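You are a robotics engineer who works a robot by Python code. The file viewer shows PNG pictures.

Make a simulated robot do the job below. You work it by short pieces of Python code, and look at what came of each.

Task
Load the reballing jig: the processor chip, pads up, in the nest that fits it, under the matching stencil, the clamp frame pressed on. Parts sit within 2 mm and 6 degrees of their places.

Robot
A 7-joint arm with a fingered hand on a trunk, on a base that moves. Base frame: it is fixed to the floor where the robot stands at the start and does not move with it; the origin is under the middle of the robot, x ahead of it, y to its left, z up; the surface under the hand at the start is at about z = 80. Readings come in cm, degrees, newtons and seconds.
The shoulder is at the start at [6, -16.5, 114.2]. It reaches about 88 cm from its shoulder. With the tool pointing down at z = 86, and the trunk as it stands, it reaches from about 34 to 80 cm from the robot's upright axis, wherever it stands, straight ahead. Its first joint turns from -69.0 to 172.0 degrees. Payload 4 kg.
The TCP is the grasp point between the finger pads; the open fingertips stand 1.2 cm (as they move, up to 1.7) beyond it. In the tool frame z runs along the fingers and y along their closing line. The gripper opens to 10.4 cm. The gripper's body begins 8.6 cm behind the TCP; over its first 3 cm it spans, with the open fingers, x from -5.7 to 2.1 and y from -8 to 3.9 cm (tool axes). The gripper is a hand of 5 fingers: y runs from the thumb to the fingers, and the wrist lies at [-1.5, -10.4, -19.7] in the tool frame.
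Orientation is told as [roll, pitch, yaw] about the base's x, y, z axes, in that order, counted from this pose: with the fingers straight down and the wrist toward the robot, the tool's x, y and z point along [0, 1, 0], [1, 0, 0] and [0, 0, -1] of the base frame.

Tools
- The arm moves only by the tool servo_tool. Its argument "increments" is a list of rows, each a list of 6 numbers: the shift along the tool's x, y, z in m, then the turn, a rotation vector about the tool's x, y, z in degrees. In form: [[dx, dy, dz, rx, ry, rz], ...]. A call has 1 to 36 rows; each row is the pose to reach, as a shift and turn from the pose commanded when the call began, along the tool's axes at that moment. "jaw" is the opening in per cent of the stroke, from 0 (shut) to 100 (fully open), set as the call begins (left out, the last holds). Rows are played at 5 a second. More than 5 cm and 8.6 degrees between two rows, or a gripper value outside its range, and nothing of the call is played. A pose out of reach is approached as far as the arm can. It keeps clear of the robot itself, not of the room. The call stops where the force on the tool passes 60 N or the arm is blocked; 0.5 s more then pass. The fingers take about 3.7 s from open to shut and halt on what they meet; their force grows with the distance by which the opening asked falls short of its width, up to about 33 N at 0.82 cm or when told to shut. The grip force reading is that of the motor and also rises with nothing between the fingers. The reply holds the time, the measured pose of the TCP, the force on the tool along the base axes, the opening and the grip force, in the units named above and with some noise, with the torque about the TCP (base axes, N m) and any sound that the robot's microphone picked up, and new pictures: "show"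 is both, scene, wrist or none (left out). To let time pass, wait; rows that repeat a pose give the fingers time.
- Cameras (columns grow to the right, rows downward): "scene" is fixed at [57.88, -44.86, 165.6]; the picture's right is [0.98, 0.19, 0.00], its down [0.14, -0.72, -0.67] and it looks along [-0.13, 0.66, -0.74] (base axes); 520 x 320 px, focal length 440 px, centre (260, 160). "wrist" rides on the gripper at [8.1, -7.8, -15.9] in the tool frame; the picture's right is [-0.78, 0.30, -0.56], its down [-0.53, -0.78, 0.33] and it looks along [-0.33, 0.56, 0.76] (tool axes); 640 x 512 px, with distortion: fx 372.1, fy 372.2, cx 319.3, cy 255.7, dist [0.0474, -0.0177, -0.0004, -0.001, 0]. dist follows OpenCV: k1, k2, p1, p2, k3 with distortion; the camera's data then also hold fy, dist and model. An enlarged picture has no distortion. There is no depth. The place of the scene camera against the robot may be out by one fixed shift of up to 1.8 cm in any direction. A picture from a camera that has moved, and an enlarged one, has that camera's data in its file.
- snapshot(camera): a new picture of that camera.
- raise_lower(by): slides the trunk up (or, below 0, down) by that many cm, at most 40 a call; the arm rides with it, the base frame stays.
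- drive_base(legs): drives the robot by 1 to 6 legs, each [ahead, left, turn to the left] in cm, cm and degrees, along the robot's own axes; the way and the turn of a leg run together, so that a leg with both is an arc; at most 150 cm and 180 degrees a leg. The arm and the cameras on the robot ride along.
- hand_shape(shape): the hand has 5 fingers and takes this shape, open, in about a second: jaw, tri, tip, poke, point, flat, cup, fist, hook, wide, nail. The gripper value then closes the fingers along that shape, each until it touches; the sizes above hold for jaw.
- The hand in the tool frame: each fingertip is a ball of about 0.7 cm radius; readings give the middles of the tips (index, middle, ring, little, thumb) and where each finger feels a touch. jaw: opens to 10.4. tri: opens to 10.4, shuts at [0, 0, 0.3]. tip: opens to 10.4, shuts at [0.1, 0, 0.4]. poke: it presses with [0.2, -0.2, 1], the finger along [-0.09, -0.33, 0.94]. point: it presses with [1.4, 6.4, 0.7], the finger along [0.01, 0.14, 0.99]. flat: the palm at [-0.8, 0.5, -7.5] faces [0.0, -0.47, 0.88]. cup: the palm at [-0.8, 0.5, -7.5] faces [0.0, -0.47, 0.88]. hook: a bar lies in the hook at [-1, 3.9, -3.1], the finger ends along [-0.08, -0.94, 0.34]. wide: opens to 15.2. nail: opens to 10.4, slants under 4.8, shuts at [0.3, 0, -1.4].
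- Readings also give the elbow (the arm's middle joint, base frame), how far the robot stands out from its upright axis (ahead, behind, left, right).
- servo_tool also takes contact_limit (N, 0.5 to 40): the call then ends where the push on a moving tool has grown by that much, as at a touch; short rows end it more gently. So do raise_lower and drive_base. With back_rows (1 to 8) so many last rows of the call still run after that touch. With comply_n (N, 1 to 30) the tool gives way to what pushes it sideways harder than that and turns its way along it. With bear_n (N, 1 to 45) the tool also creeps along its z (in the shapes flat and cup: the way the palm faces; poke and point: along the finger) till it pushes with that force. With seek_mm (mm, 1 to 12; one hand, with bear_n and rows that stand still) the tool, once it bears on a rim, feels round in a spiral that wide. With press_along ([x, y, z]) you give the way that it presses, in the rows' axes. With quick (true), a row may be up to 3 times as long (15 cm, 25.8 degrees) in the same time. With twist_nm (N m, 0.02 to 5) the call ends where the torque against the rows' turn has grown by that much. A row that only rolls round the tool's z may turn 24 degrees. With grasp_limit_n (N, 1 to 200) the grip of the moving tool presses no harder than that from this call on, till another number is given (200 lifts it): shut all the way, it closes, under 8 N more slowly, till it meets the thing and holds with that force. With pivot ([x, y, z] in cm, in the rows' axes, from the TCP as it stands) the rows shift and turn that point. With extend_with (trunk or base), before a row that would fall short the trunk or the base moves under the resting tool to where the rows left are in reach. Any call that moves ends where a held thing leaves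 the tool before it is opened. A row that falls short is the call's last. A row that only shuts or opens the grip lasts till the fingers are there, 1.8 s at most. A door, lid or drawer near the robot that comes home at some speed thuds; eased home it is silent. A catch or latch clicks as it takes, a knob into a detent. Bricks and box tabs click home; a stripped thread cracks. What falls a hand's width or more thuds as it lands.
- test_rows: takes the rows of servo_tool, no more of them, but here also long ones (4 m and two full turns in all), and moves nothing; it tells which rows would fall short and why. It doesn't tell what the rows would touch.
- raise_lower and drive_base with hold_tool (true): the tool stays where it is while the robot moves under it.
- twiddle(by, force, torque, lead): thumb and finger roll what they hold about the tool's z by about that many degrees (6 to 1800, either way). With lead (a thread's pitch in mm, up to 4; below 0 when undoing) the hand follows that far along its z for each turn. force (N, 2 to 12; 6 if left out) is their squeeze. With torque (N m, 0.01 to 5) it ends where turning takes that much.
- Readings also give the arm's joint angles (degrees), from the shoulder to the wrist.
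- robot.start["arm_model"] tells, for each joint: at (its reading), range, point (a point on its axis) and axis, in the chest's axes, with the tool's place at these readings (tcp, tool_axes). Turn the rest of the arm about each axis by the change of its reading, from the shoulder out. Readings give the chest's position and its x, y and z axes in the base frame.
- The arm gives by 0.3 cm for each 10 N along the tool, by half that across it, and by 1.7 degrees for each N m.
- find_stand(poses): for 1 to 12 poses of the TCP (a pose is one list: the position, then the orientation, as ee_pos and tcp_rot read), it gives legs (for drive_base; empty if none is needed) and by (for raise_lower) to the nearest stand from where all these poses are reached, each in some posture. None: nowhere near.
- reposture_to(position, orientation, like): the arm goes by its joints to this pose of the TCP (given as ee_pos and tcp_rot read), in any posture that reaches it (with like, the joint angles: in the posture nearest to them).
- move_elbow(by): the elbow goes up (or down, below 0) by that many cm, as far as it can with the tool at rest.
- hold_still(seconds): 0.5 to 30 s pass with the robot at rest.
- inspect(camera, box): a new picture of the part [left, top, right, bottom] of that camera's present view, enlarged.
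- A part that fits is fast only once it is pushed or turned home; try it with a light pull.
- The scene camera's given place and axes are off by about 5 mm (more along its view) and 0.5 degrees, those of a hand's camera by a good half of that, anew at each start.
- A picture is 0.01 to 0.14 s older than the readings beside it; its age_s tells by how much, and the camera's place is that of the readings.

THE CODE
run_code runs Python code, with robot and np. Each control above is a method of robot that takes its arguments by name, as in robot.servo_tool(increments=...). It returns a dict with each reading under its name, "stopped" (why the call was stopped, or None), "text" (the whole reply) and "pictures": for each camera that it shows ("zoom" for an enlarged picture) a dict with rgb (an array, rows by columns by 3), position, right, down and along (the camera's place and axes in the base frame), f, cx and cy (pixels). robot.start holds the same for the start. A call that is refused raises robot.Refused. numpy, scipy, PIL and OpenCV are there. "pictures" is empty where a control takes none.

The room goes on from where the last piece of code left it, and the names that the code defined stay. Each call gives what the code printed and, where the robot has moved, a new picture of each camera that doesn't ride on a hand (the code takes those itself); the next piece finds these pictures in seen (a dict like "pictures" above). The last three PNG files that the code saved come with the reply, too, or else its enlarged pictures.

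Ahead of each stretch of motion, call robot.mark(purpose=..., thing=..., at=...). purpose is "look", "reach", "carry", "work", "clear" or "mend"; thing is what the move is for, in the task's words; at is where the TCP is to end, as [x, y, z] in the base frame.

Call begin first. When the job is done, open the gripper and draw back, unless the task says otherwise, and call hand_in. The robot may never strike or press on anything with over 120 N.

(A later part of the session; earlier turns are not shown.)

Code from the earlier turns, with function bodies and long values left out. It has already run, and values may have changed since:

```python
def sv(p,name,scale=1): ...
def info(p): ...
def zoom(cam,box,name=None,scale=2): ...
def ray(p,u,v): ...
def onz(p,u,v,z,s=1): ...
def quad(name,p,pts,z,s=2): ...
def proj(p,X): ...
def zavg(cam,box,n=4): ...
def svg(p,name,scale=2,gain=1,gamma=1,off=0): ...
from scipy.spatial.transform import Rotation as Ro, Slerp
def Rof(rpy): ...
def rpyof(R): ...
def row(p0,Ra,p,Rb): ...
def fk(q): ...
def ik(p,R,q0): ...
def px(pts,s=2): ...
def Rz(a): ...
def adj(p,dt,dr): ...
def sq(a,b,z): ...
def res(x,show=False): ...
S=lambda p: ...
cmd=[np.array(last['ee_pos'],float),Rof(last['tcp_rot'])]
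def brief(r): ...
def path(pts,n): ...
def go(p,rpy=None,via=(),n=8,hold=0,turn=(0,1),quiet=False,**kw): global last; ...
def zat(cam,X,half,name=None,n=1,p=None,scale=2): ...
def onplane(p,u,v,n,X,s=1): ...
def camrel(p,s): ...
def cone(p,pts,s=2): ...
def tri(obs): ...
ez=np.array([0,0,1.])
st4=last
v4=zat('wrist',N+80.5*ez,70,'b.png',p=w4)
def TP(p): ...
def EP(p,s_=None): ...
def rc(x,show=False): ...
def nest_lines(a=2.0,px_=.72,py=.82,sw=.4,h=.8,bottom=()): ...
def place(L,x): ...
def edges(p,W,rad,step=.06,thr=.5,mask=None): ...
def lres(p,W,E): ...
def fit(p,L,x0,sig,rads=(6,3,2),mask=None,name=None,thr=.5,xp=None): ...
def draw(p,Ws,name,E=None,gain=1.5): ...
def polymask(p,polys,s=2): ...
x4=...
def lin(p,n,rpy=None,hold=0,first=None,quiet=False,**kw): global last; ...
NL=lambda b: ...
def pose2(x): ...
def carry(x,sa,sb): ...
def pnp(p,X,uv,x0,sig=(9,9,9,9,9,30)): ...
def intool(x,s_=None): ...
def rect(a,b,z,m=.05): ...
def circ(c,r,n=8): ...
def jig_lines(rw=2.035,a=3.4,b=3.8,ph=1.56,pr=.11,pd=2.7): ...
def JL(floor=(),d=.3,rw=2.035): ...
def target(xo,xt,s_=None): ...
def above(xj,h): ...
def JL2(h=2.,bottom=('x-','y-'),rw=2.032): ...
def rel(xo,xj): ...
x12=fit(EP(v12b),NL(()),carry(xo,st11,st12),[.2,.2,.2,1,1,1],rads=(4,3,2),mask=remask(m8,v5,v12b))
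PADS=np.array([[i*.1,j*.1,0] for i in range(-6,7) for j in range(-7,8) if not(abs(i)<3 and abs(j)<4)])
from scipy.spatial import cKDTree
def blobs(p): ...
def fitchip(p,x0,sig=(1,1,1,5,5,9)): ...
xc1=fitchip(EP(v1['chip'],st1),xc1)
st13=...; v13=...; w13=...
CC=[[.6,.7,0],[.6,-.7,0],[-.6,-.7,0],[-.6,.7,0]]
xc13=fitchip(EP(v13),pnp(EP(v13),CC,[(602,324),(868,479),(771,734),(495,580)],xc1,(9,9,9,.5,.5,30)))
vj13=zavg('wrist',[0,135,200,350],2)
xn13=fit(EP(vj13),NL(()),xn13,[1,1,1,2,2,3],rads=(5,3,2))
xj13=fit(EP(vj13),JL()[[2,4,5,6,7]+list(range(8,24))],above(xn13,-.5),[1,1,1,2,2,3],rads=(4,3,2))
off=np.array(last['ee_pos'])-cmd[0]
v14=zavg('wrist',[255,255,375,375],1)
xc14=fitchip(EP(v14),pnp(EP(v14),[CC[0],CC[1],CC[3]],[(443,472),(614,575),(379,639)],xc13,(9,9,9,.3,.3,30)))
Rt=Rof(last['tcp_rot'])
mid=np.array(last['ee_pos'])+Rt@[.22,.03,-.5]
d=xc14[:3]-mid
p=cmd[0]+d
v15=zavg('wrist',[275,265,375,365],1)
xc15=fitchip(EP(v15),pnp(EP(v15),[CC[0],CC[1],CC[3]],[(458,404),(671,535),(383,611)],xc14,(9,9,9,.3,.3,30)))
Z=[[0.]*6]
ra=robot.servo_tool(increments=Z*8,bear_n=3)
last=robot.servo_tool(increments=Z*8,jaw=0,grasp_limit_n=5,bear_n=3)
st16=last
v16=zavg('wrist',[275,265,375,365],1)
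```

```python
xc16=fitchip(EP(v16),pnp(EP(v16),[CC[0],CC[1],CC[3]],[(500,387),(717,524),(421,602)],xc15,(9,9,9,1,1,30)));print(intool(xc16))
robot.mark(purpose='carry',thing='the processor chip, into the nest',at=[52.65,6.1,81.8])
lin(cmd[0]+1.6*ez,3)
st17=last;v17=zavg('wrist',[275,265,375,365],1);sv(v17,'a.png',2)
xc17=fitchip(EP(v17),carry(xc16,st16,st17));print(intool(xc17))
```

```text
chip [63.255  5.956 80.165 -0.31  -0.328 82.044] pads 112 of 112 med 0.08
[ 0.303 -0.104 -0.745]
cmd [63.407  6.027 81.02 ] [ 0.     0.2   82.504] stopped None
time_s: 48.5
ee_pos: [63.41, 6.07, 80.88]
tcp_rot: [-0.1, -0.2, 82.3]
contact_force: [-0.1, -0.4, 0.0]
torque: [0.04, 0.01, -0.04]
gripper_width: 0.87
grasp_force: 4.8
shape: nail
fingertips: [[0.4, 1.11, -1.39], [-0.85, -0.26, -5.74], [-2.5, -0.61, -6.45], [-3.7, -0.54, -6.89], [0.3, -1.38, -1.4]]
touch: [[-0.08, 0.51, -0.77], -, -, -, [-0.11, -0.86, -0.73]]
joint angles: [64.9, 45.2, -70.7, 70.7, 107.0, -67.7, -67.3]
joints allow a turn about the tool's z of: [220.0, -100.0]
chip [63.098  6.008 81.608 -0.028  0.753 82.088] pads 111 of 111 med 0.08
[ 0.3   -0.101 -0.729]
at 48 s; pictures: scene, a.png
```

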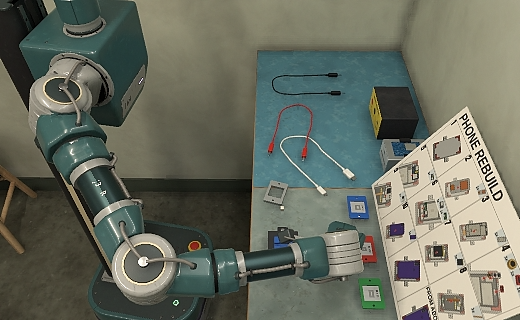

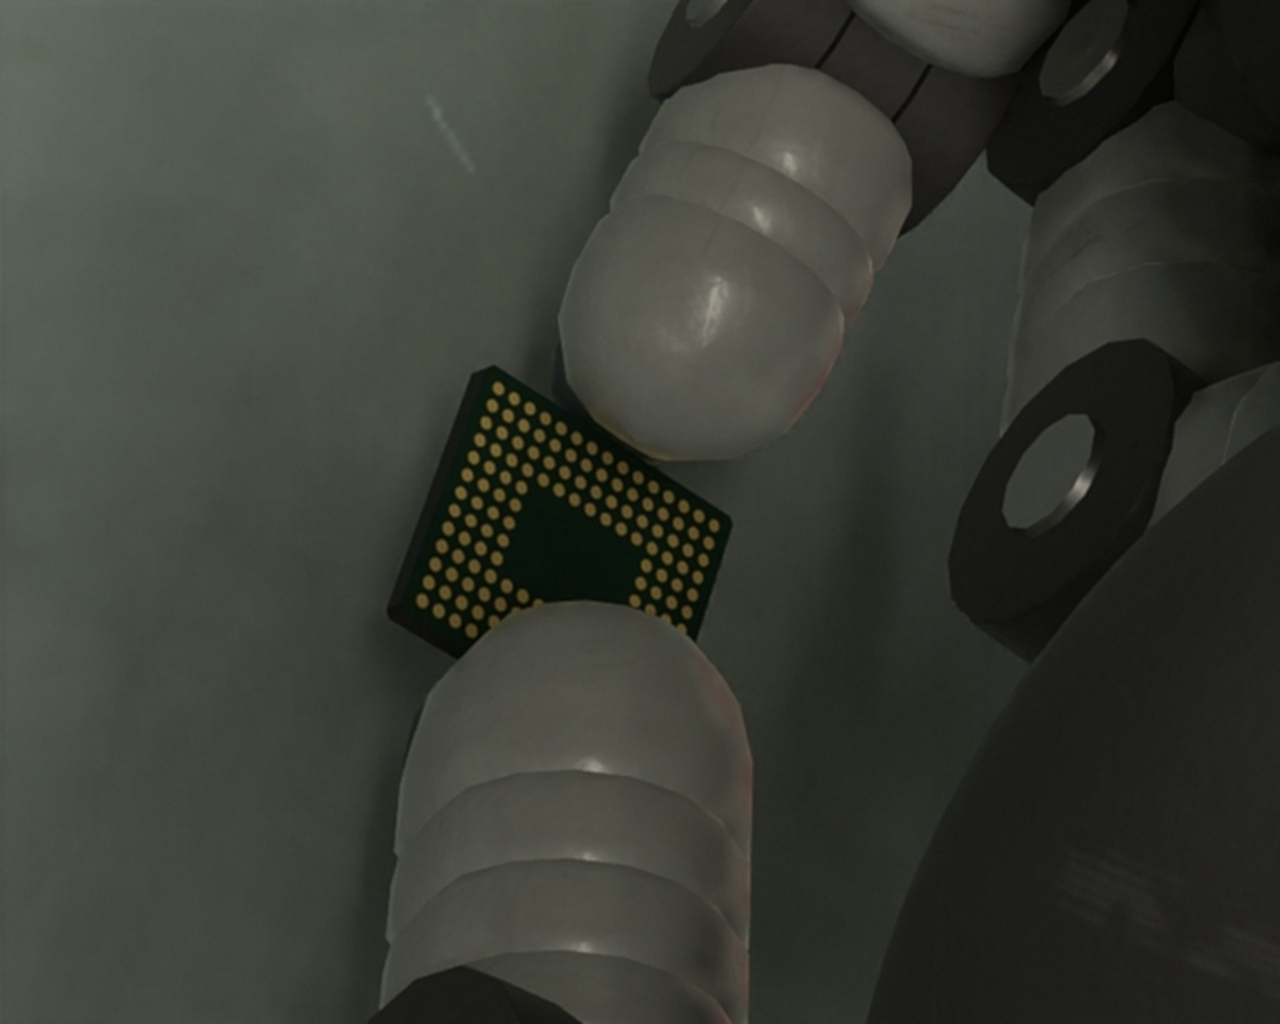

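```python
xn=np.r_[52.59,6.28,82.38,-0.2,0.0,9.25]
p,R=target(xc17,above(xn,.6));print(p,rpyof(R))
go(p,R,via=[cmd[0]+[0,0,4.2],[p[0],p[1],85.3]],n=17,turn=(0.05,.9))
st18=last;v18=zavg('wrist',[240,250,390,400],2);sv(v18,'a.png',2)
v18c=zavg('wrist',[275,265,375,365],1)
xc18=fitchip(EP(v18c),carry(xc17,st17,st18));print(intool(xc18))
s18=zat('scene',xn[:3],30,'b.png')
```

```text
[52.748  5.958 82.394] [-0.177 -0.551  9.668]
cmd [52.748  5.958 82.394] [-0.177 -0.551  9.668] stopped None
time_s: 52.1
ee_pos: [52.78, 5.96, 82.14]
tcp_rot: [0.0, -0.5, 10.0]
contact_force: [-0.2, 0.0, 0.1]
torque: [0.02, 0.02, 0.01]
gripper_width: 0.87
grasp_force: 5.5
shape: nail
fingertips: [[0.45, 1.07, -1.27], [-0.85, -0.26, -5.74], [-2.5, -0.61, -6.45], [-3.7, -0.54, -6.89], [0.3, -1.38, -1.4]]
touch: [[-0.1, 0.45, -0.86], -, -, -, [-0.11, -0.9, -0.64]]
joint angles: [56.6, 65.9, -75.2, 123.3, 39.0, -60.3, 56.9]
joints allow a turn about the tool's z of: [120.0, -210.0]
chip [52.626  6.234 82.862 -0.057  0.479  9.91 ] pads 89 of 89 med 0.08
[ 0.297 -0.098 -0.723]
at 52 s; pictures: scene, a.png, b.png
```

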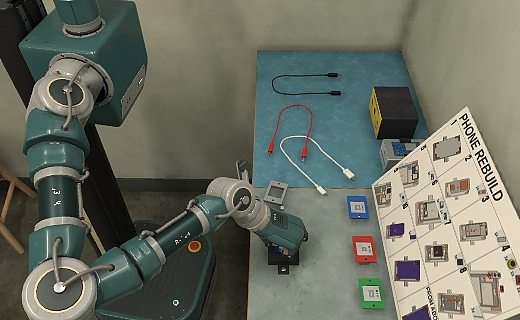

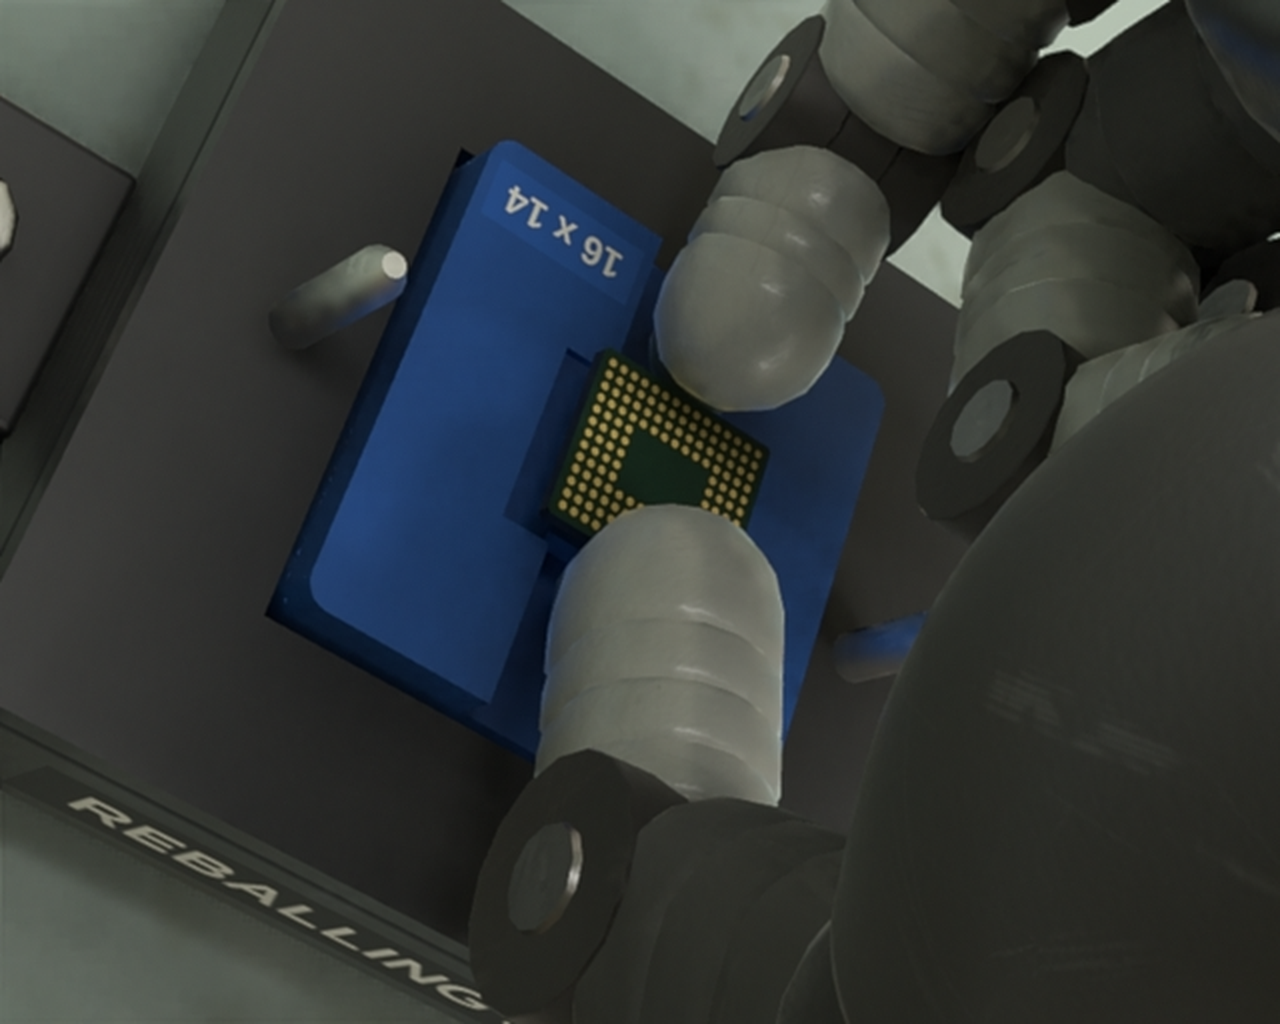

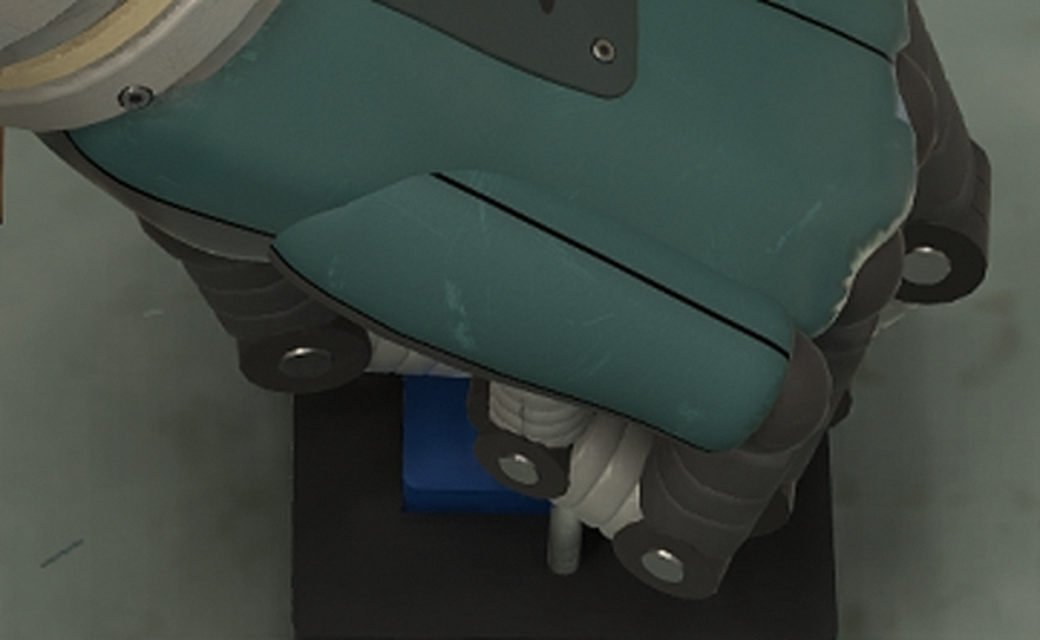

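```python
m18=polymask(v18,[[(598,340),(640,345),(650,290),(690,220),(710,150),(820,0),(1280,0),(1280,1024),(470,1024),(465,900),(528,770),(535,640),(558,560),(572,540),(540,512)]])&~polymask(v18,[[(845,350),(900,380),(900,420),(800,730),(790,700),(800,560)]])
xn18=pnp(EP(v18),[[.725,.825,0],[-.725,.825,0],[2,.4,0],[-2,.4,0],[1.94,-1.94,0]],[(567,347),(503,516),(662,238),(490,705),(883,388)],xn,(9,9,9,.3,.3,30))
xn18=fit(EP(v18),NL(()),xn18,[1,1,1,.5,.5,3],rads=(4,3,2),mask=m18)
xc18b=fitchip(EP(v18),xc18)
print('chip in nest',rel(xc18,xn18),rel(xc18b,xn18))
def CL(t=.13): return np.array(rect(.7,.8,0,.05)+[rect(.7,.8,-t,.05)[i] for i in (0,3)],float)
xx=fit(EP(v13,st13),lambda t,a,b:np.array(rect(a,b,0,.08)+[rect(a,b,-t,.08)[i] for i in (0,3)],float),[*xc13,.13,.7,.8],[.002,.002,.002,.05,.05,.05,.05,.05,.05],rads=(3,2))
xx=fit(EP(v4,st4),lambda t:np.r_[NL(('x-','y-')),[[[-.6,.825,-t],[.6,.825,-t]]]],[*x4[:6],.12],[1,1,1,1,1,1,.05],rads=(3,2))
draw(EP(v18),[place(NL(()),xn18),place(CL(),xc18)],'a.png')
```

```text
fit [52.622  6.325 82.436 -0.253 -0.093  9.402] n 211 med 0.02
chip [52.732  6.175 82.7   -1.696  1.662  8.976] pads 17 of 23 med 0.18
chip in nest [-0.01  -0.092  0.425  0.197  0.569  0.511] [ 0.085 -0.167  0.263 -1.443  1.757 -0.419]
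fit [63.25   6.049 80.143 -0.122 -0.323 82.389  0.127  0.702  0.802] n 132 med 0.04
fit [69.658 34.346 80.735  0.201 -0.284 10.859  0.103] n 476 med 0.01
at 52 s; pictures: a.png
```

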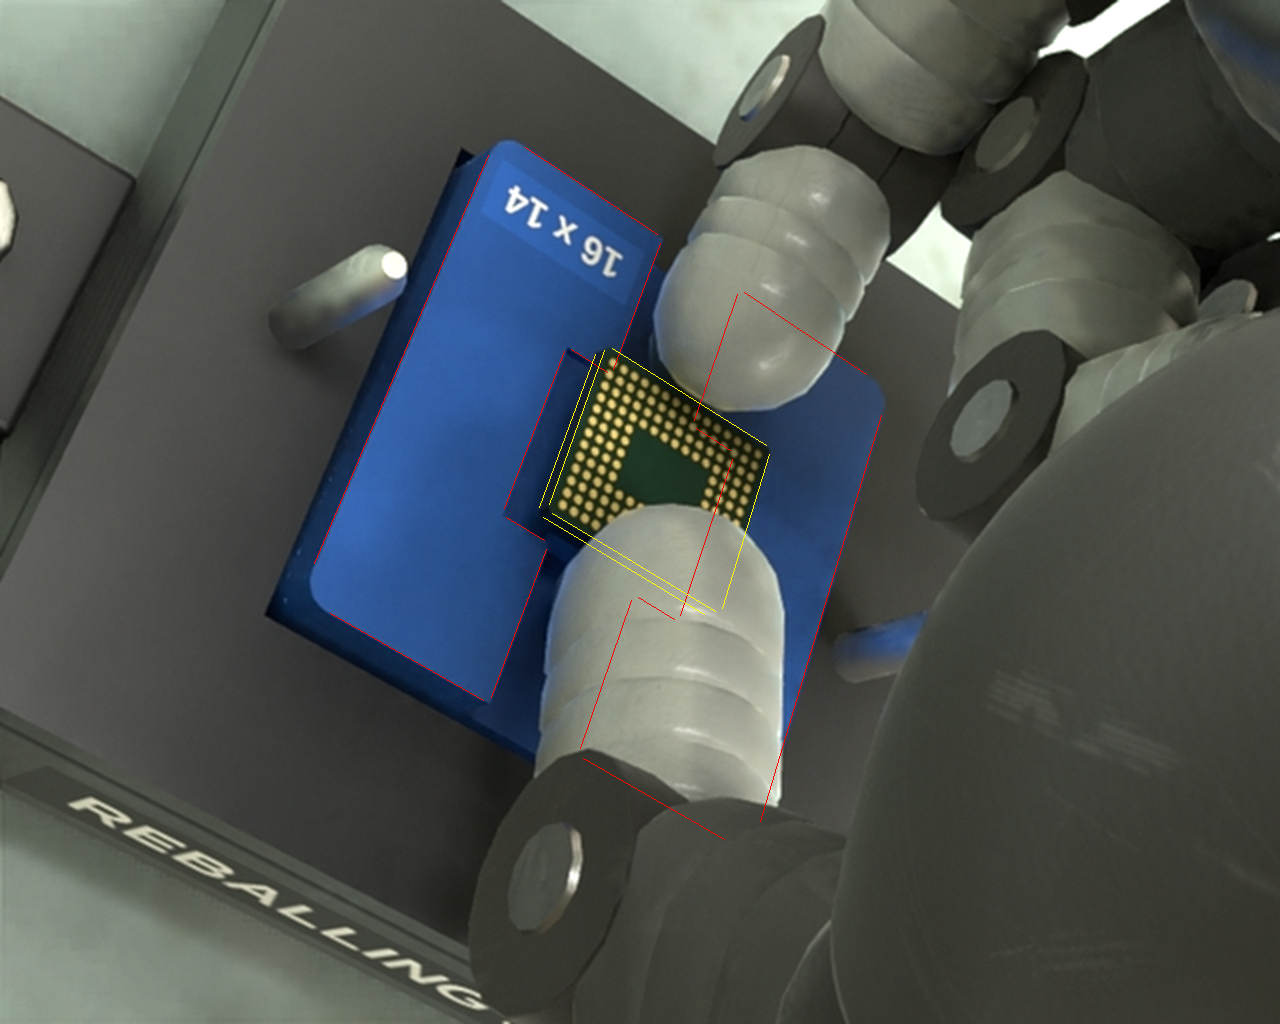

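```python
p1,R=target(xc18,above(xn18,.30));p2=p1-.45*ez
lin(p2,8,R,first=p1,contact_limit=1.5)
def look_chip(xc,sa,xn,name='a.png'):
    v=zavg('wrist',[240,250,390,400],2);vc=zavg('wrist',[285,275,355,345],1)
    a=fitchip(EP(vc),carry(xc,sa,last));b=fit(EP(v),NL(()),xn,[1,1,1,.5,.5,3],rads=(8,5,3,2),mask=m18)
    print('in tool',intool(a),'chip in nest',rel(a,b));draw(EP(vc),[place(NL(()),b),place(CL(.12),a)],name,gain=2);svg(vc,'b.png',2,2);return a,b,last
xc19,xn19,st19=look_chip(xc18,st18,xn18)
```

```text
cmd [52.748  6.048 82.254] [-0.371 -1.124  9.164] stopped stopped in row 6: the force on the tool changed by as much as was asked; the commanded pose now lies on the row's line, as far along as the tool got
time_s: 53.7
ee_pos: [52.91, 6.0, 82.0]
tcp_rot: [-0.4, -1.4, 9.0]
contact_force: [-0.3, 0.0, 1.5]
torque: [0.03, 0.01, 0.03]
gripper_width: 0.87
grasp_force: 5.2
shape: nail
fingertips: [[0.36, 1.01, -1.41], [-0.85, -0.26, -5.74], [-2.56, -0.52, -6.37], [-3.7, -0.54, -6.89], [0.26, -1.52, -1.44]]
touch: [[-0.04, 0.38, -0.86], -, -, -, [-0.07, -0.94, -0.65]]
joint angles: [55.9, 65.5, -75.2, 123.7, 36.8, -60.9, 58.6]
joints allow a turn about the tool's z of: [120.0, -220.0]
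stopped in row 6: the force on the tool changed by as much as was asked; the commanded pose now lies on the row's line, as far along as the tool got
chip [53.125  6.02  82.128 -5.1   -0.317  7.869] pads 47 of 95 med 0.89
fit [52.12   6.697 83.334 -0.517  0.13   9.597] n 130 med 0.15
in tool [-0.015  0.219 -0.123] chip in nest [ 0.881 -0.824 -1.211 -4.579 -0.431 -1.733]
at 54 s; pictures: scene, a.png, b.png
```

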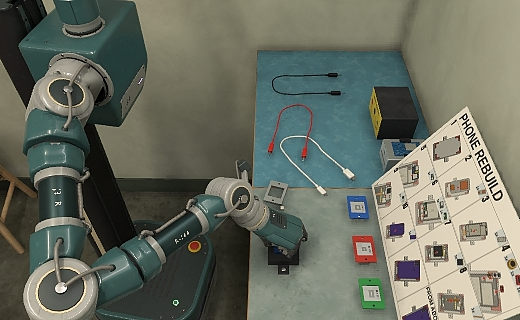

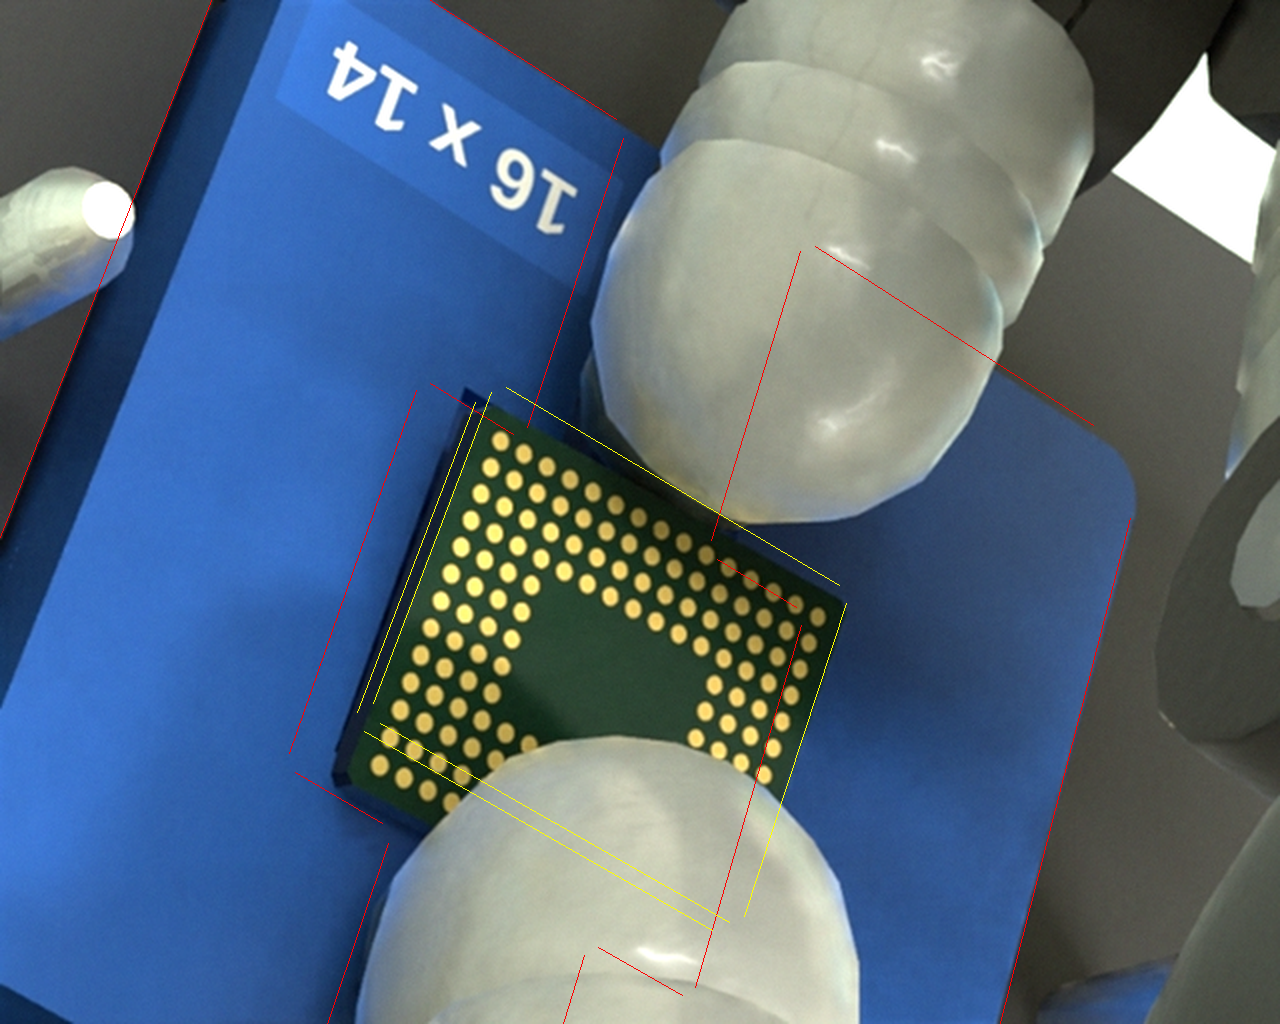

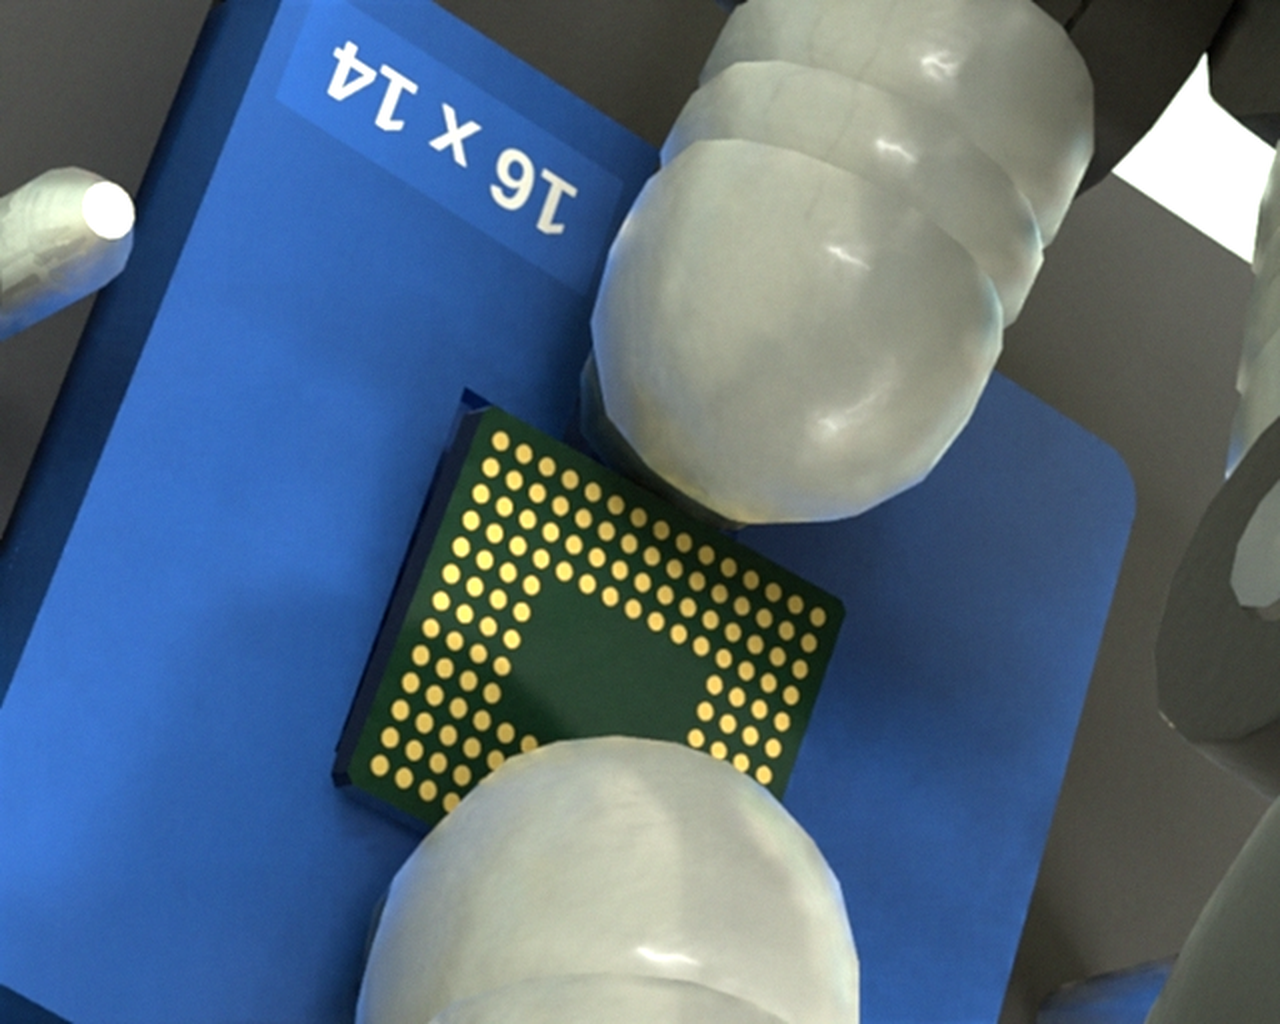

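```python
v19=zavg('wrist',[240,250,390,400],2);vc19=zavg('wrist',[285,275,355,345],1)
xc19=fitchip(EP(vc19),pnp(EP(vc19),[CC[0],CC[1],CC[3]],[(501,440),(818,616),(380,765)],xc18,(9,9,9,1,1,30)));print(intool(xc19))
xn19=pnp(EP(vc19),[[.725,.825,0],[-.725,.825,0],[1.94,-1.94,0]],[(465,388),(335,749),(1131,468)],xn18,(.3,.3,.1,.1,.1,.5));print(xn19)
xn19=fit(EP(v19),NL(()),xn19,[1,1,1,.5,.5,3],rads=(4,3,2),mask=m18)
print('chip in nest',rel(xc19,xn19))
draw(EP(v19),[place(NL(()),xn19),place(CL(.12),xc19)],'a.png')
```

```text
chip [52.606  6.269 82.731 -0.283 -9.111 12.26 ] pads 95 of 95 med 0.1
[ 0.308 -0.24  -0.739]
[52.753  6.232 82.488 -0.286 -0.12   9.479]
fit [52.735  6.244 82.502 -0.364 -0.209  9.163] n 132 med 0.01
chip in nest [-0.123  0.044  0.229  0.096 -8.921  3.038]
at 54 s; pictures: a.png
```

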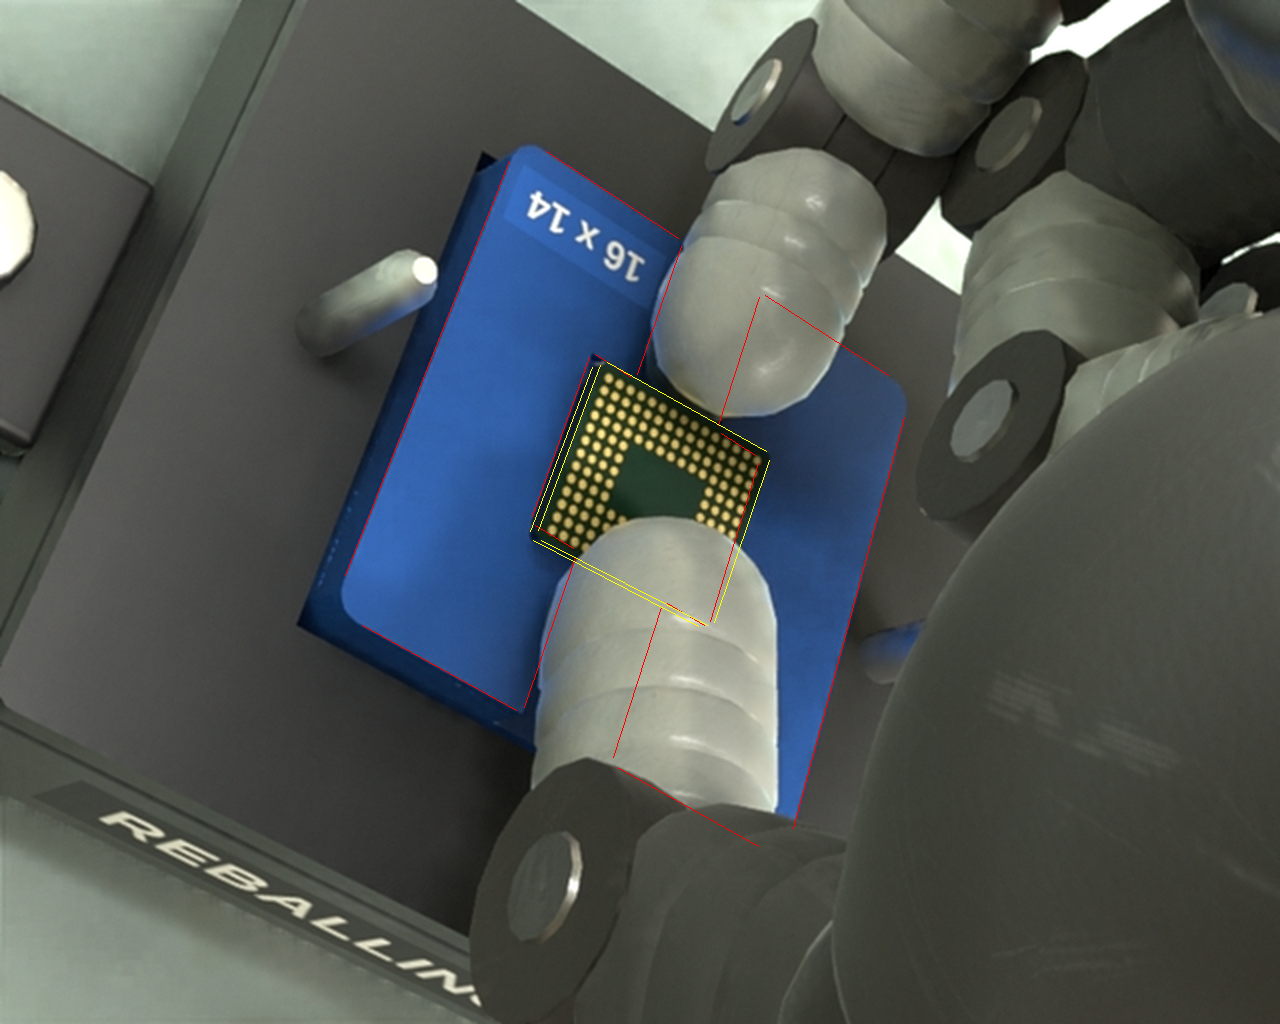

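```python
def compose(xj,r):
    p,R=pose2(np.array(xj));q,Q=pose2(np.array(r,float));return np.r_[p+R@q,Ro.from_matrix(R@Q).as_euler('xyz',degrees=True)]
def fitchip2(p,x0):
    B=blobs(p);o=proj(p,place(np.array([[0,0,0],[.5,0,0],[0,.5,0]]),x0));A=np.linalg.inv((o[1:]-o[0]).T);Q=(B-o[0])@A.T
    pts=[B[np.argmax(Q@s_)] for s_ in ([1,1],[1,-1],[-1,1])]
    return fitchip(p,pnp(p,[CC[0],CC[1],CC[3]],(np.array(pts)+.5)*2-.5,x0,(9,9,.3,5,5,30)))
def fitnest(v,x0,mask):
    best=None
    import io,contextlib
    for dx,dy in [(0,0),(.1,0),(-.1,0),(0,.1),(0,-.1)]:
        with contextlib.redirect_stdout(io.StringIO()): x=fit(EP(v),NL(()),np.array(x0)+[dx,dy,0,0,0,0],[1,1,.1,.3,.3,3],rads=(5,3,2),mask=mask)
        W=place(NL(()),x);E=edges(EP(v),W,2,mask=mask);sc=(abs(lres(EP(v),W,E))<.5).sum()
        if best is None or sc>best[0]: best=(sc,x)
    print('nest',best[1],best[0]);return best[1]
def look_chip(xc,sa,xn,mask=None):
    global vL,vcL
    v=vL=zavg('wrist',[240,250,390,400],2);vc=vcL=zavg('wrist',[285,275,355,345],1)
    a=fitchip2(EP(vc),carry(xc,sa,last));b=fitnest(v,xn,m18 if mask is None else mask)
    print('in tool',intool(a),'chip in nest',rel(a,b));draw(EP(vc),[place(NL(()),b),place(CL(.12),a)],'a.png',gain=2);svg(vc,'b.png',2,2);return a,b,last
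r=rel(xc19,xn19)
p,R=target(xc19,compose(xn19,[-.02,0,r[2]+.02,r[3],r[4],0]));print(p-cmd[0],rpyof(R))
lin(p,3,R,hold=2)
xc20,xn20,st20=look_chip(xc19,st19,xn19)
```

```text
[ 0.094 -0.042  0.021] [-0.36  -1.143  6.126]
cmd [52.842  6.006 82.275] [-0.36  -1.143  6.126] stopped None
time_s: 54.8
ee_pos: [52.79, 5.97, 81.87]
tcp_rot: [-0.2, -1.0, 6.1]
contact_force: [-0.1, 0.5, 0.8]
mean force: [-0.33, 0.24, -0.03]
torque: [-0.03, 0.02, 0.01]
gripper_width: 0.83
grasp_force: 5.0
shape: nail
fingertips: [[0.36, 1.01, -1.41], [-0.85, -0.26, -5.74], [-2.56, -0.52, -6.37], [-3.7, -0.54, -6.89], [0.21, -1.35, -1.4]]
touch: [[-0.08, 0.56, -0.79], -, -, -, [-0.24, -0.95, -0.64]]
joint angles: [55.6, 64.8, -74.8, 123.8, 35.8, -63.4, 61.8]
joints allow a turn about the tool's z of: [110.0, -220.0]
chip [51.212  7.173 84.642 10.867 10.574  1.256] pads 33 of 88 med 1.09
nest [52.791  6.336 82.382 -0.196 -0.172  9.428] 128
in tool [ 1.355 -1.392 -2.802] chip in nest [-1.413  1.077  2.268 11.04  10.772 -8.14 ]
at 55 s; pictures: scene, a.png, b.png
```

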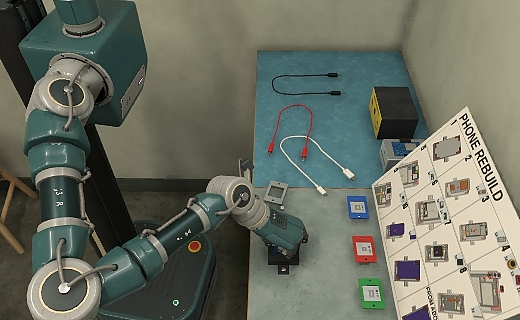

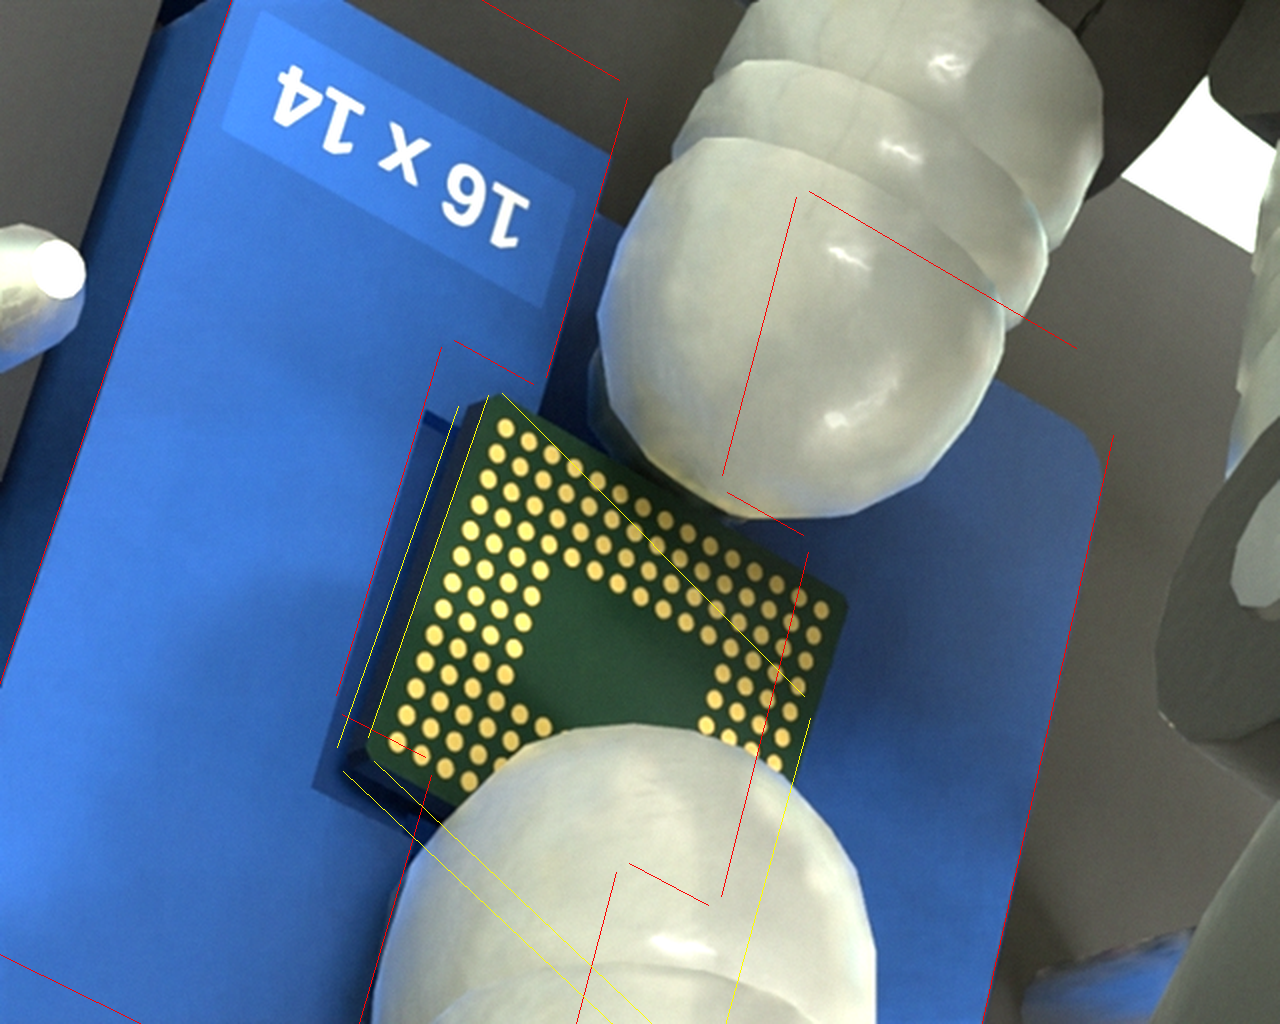

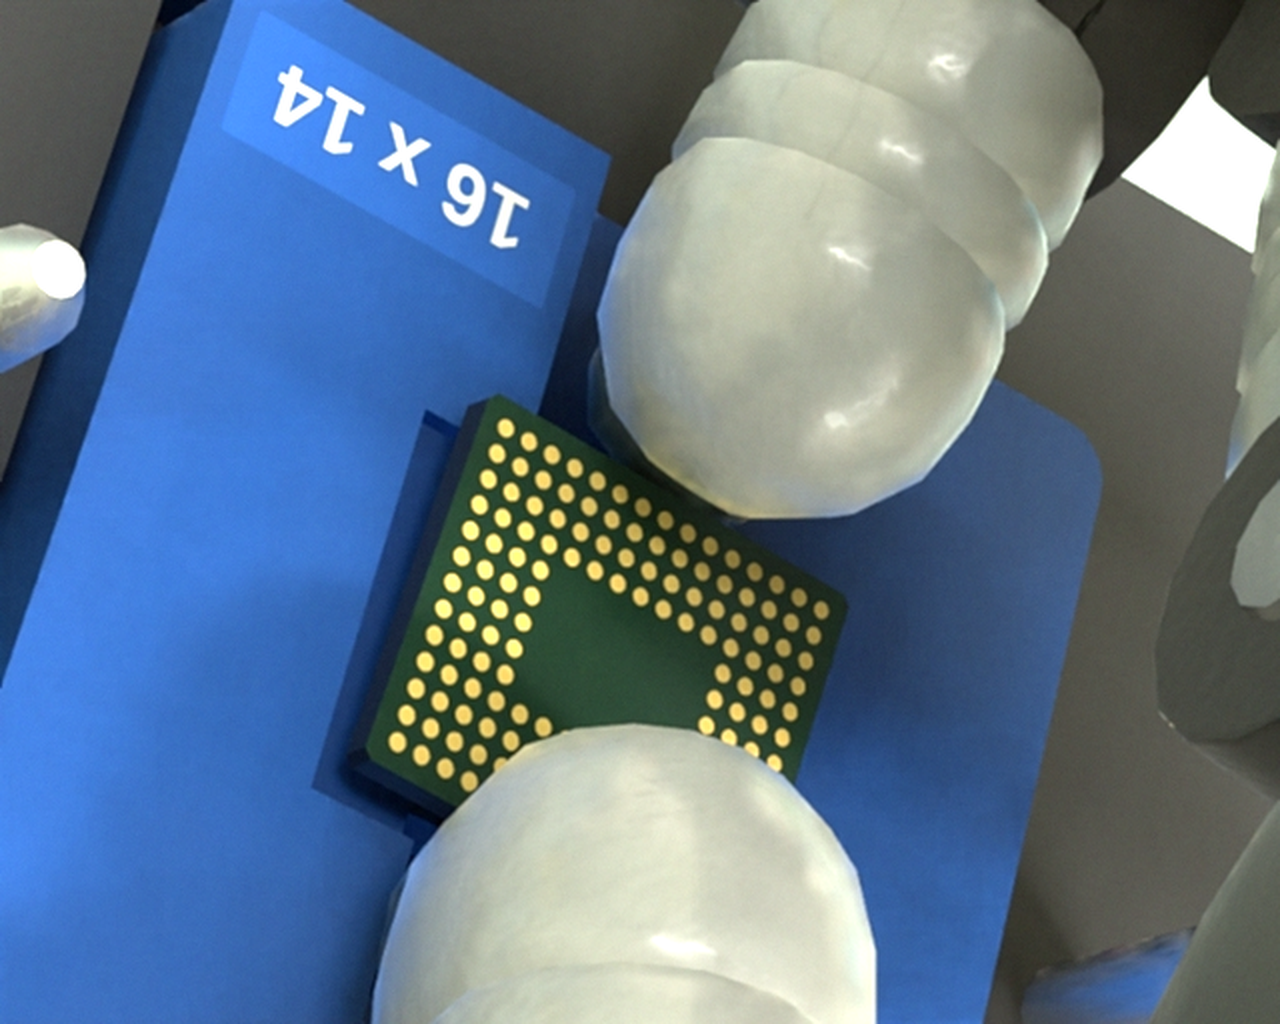

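```python
xc20=fitchip(EP(vcL),pnp(EP(vcL),[CC[0],CC[1],CC[3]],[(506,428),(822,609),(397,742)],xc19,(9,9,.3,5,5,30)));print(intool(xc20))
xn20=pnp(EP(vcL),[[.725,.825,0],[-.725,.825,0],[2,.4,0],[1.94,-1.94,0]],[(426,410),(313,787),(610,156),(1097,450)],xn18,(.5,.5,.3,.1,.1,.5));print(xn20)
xn20=fit(EP(vL),NL(()),xn20,[1,1,1,.5,.5,3],rads=(4,3,2),mask=m18)
print('chip in nest',rel(xc20,xn20))
for s_,xn_ in ((st18,xn18),(st19,xn19),(st20,xn20)):
    print('tcp in nest',rel(np.r_[s_['ee_pos'],s_['tcp_rot']],xn_))
draw(EP(vcL),[place(NL(()),xn20),place(CL(.12),xc20)],'a.png',gain=2)
```

```text
chip [52.595  6.225 82.574 -0.841 -3.044  8.042] pads 88 of 88 med 0.09
[ 0.271 -0.154 -0.708]
[52.545  6.251 82.322 -0.276 -0.088  9.56 ]
fit [52.516  6.281 82.365 -0.297  0.009  9.363] n 179 med 0.02
chip in nest [ 0.069 -0.07   0.209 -0.543 -3.046 -1.337]
tcp in nest [ 0.096 -0.385 -0.298  0.254 -0.41   0.596]
tcp in nest [ 0.132 -0.266 -0.505 -0.037 -1.19  -0.171]
tcp in nest [ 0.22  -0.349 -0.497  0.097 -0.992 -3.268]
at 55 s; pictures: a.png
```

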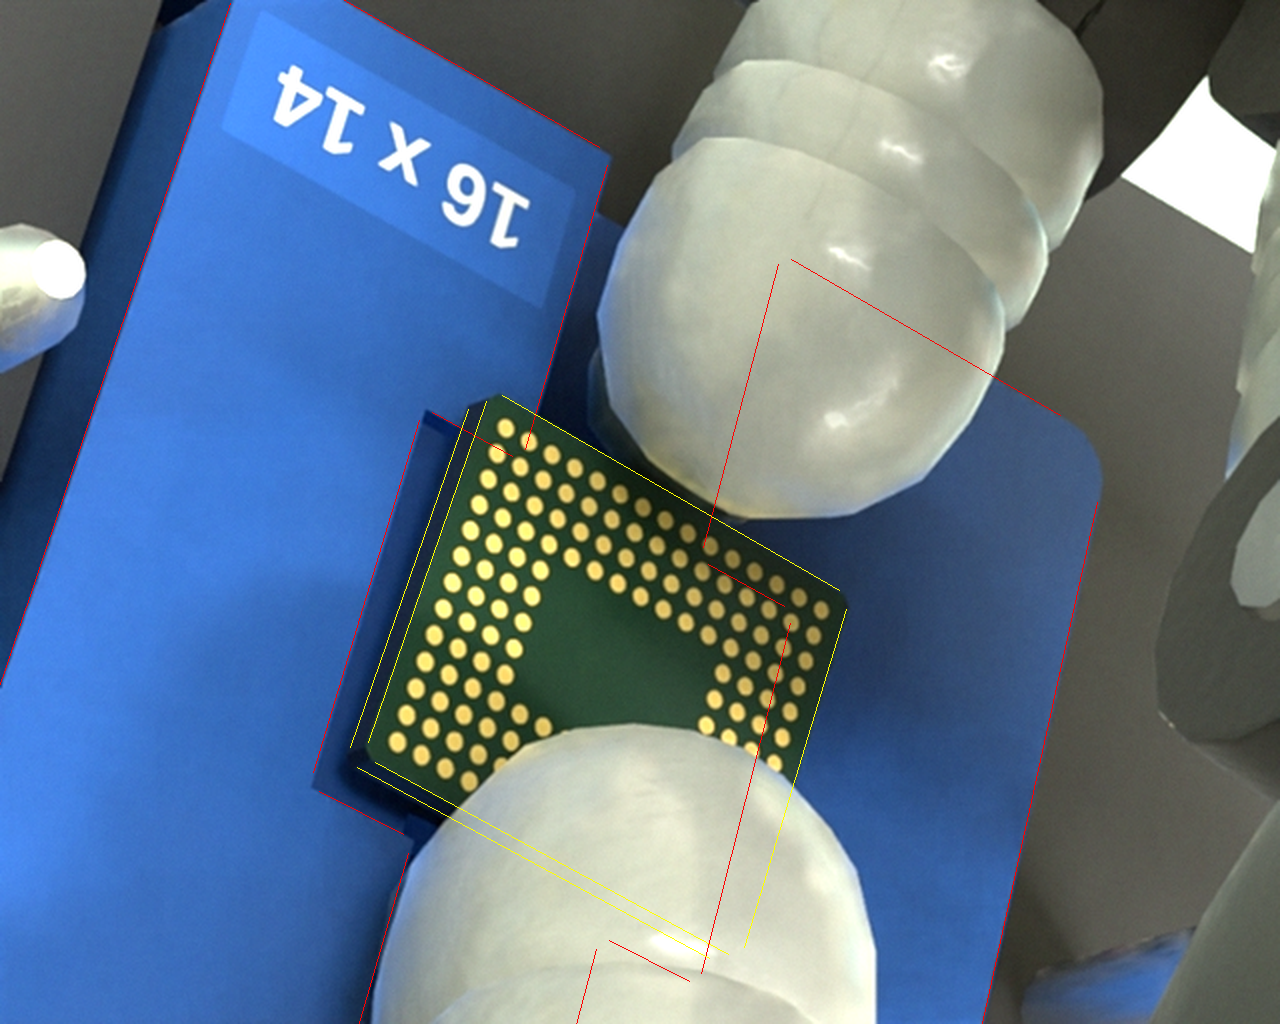

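```python
r=rel(xc20,xn20)
p,R=target(xc20,compose(xn20,[.01,-.007,r[2],r[3],r[4],0]));dp=p-cmd[0];print(dp,rpyof(R));Rc=cmd[1].copy()
lin(p,2,R,hold=1)
def pred_static(x,sa,dp,dR):
    "where a resting thing should read now, from the commanded step (free of the readings' noise)"
    virt={'ee_pos':np.array(sa['ee_pos'])+dp,'tcp_rot':rpyof(dR@Rof(sa['tcp_rot']))};return carry(x,virt,last)
def fitchip2(p,x0):
    import io,contextlib
    B=blobs(p);best=None
    for dx in np.arange(-.12,.121,.04):
        for dy in np.arange(-.08,.081,.04):
            try:
                with contextlib.redirect_stdout(io.StringIO()): x=fitchip(p,compose(x0,[dx,dy,0,0,0,0]),(.1,.1,.03,2,3,3))
            except Exception: continue
            sc=(cKDTree(proj(p,place(PADS,x))).query(B)[0]<.6).sum()
            if best is None or sc>best[0]: best=(sc,x)
    return fitchip(p,best[1])
xc21,xn21,st21=look_chip(xc20,st20,pred_static(xn20,st20,dp,R@Rc.T))
```

```text
[-0.062  0.057 -0.   ] [-0.36  -1.136  7.462]
cmd [52.78   6.063 82.275] [-0.36  -1.136  7.462] stopped None
time_s: 55.5
ee_pos: [52.79, 5.94, 82.01]
tcp_rot: [-0.1, -1.0, 7.3]
contact_force: [0.4, -0.3, -0.3]
torque: [0.0, 0.01, -0.04]
gripper_width: 0.83
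grasp_force: 4.4
shape: nail
fingertips: [[0.36, 1.01, -1.41], [-0.85, -0.26, -5.74], [-2.56, -0.52, -6.37], [-3.7, -0.54, -6.89], [0.21, -1.35, -1.4]]
touch: [[-0.09, 0.48, -0.82], -, -, -, [-0.25, -0.91, -0.63]]
joint angles: [55.8, 65.1, -74.8, 123.8, 36.7, -62.4, 60.3]
joints allow a turn about the tool's z of: [110.0, -220.0]
numpy/_core/fromnumeric.py:3860: RuntimeWarning: Mean of empty slice.
  return _methods._mean(a, axis=axis, dtype=dtype,
numpy/_core/_methods.py:144: RuntimeWarning: invalid value encountered in scalar divide
  ret = ret.dtype.type(ret / rcount)
chip [52.591  6.189 82.714 -0.728 -3.025  9.239] pads 88 of 88 med 0.08
nest [52.569  6.183 82.454 -0.275  0.032  9.205] 158
in tool [ 0.271 -0.153 -0.707] chip in nest [ 0.022  0.001  0.259 -0.453 -3.057  0.02 ]
at 56 s; pictures: scene, a.png, b.png
```

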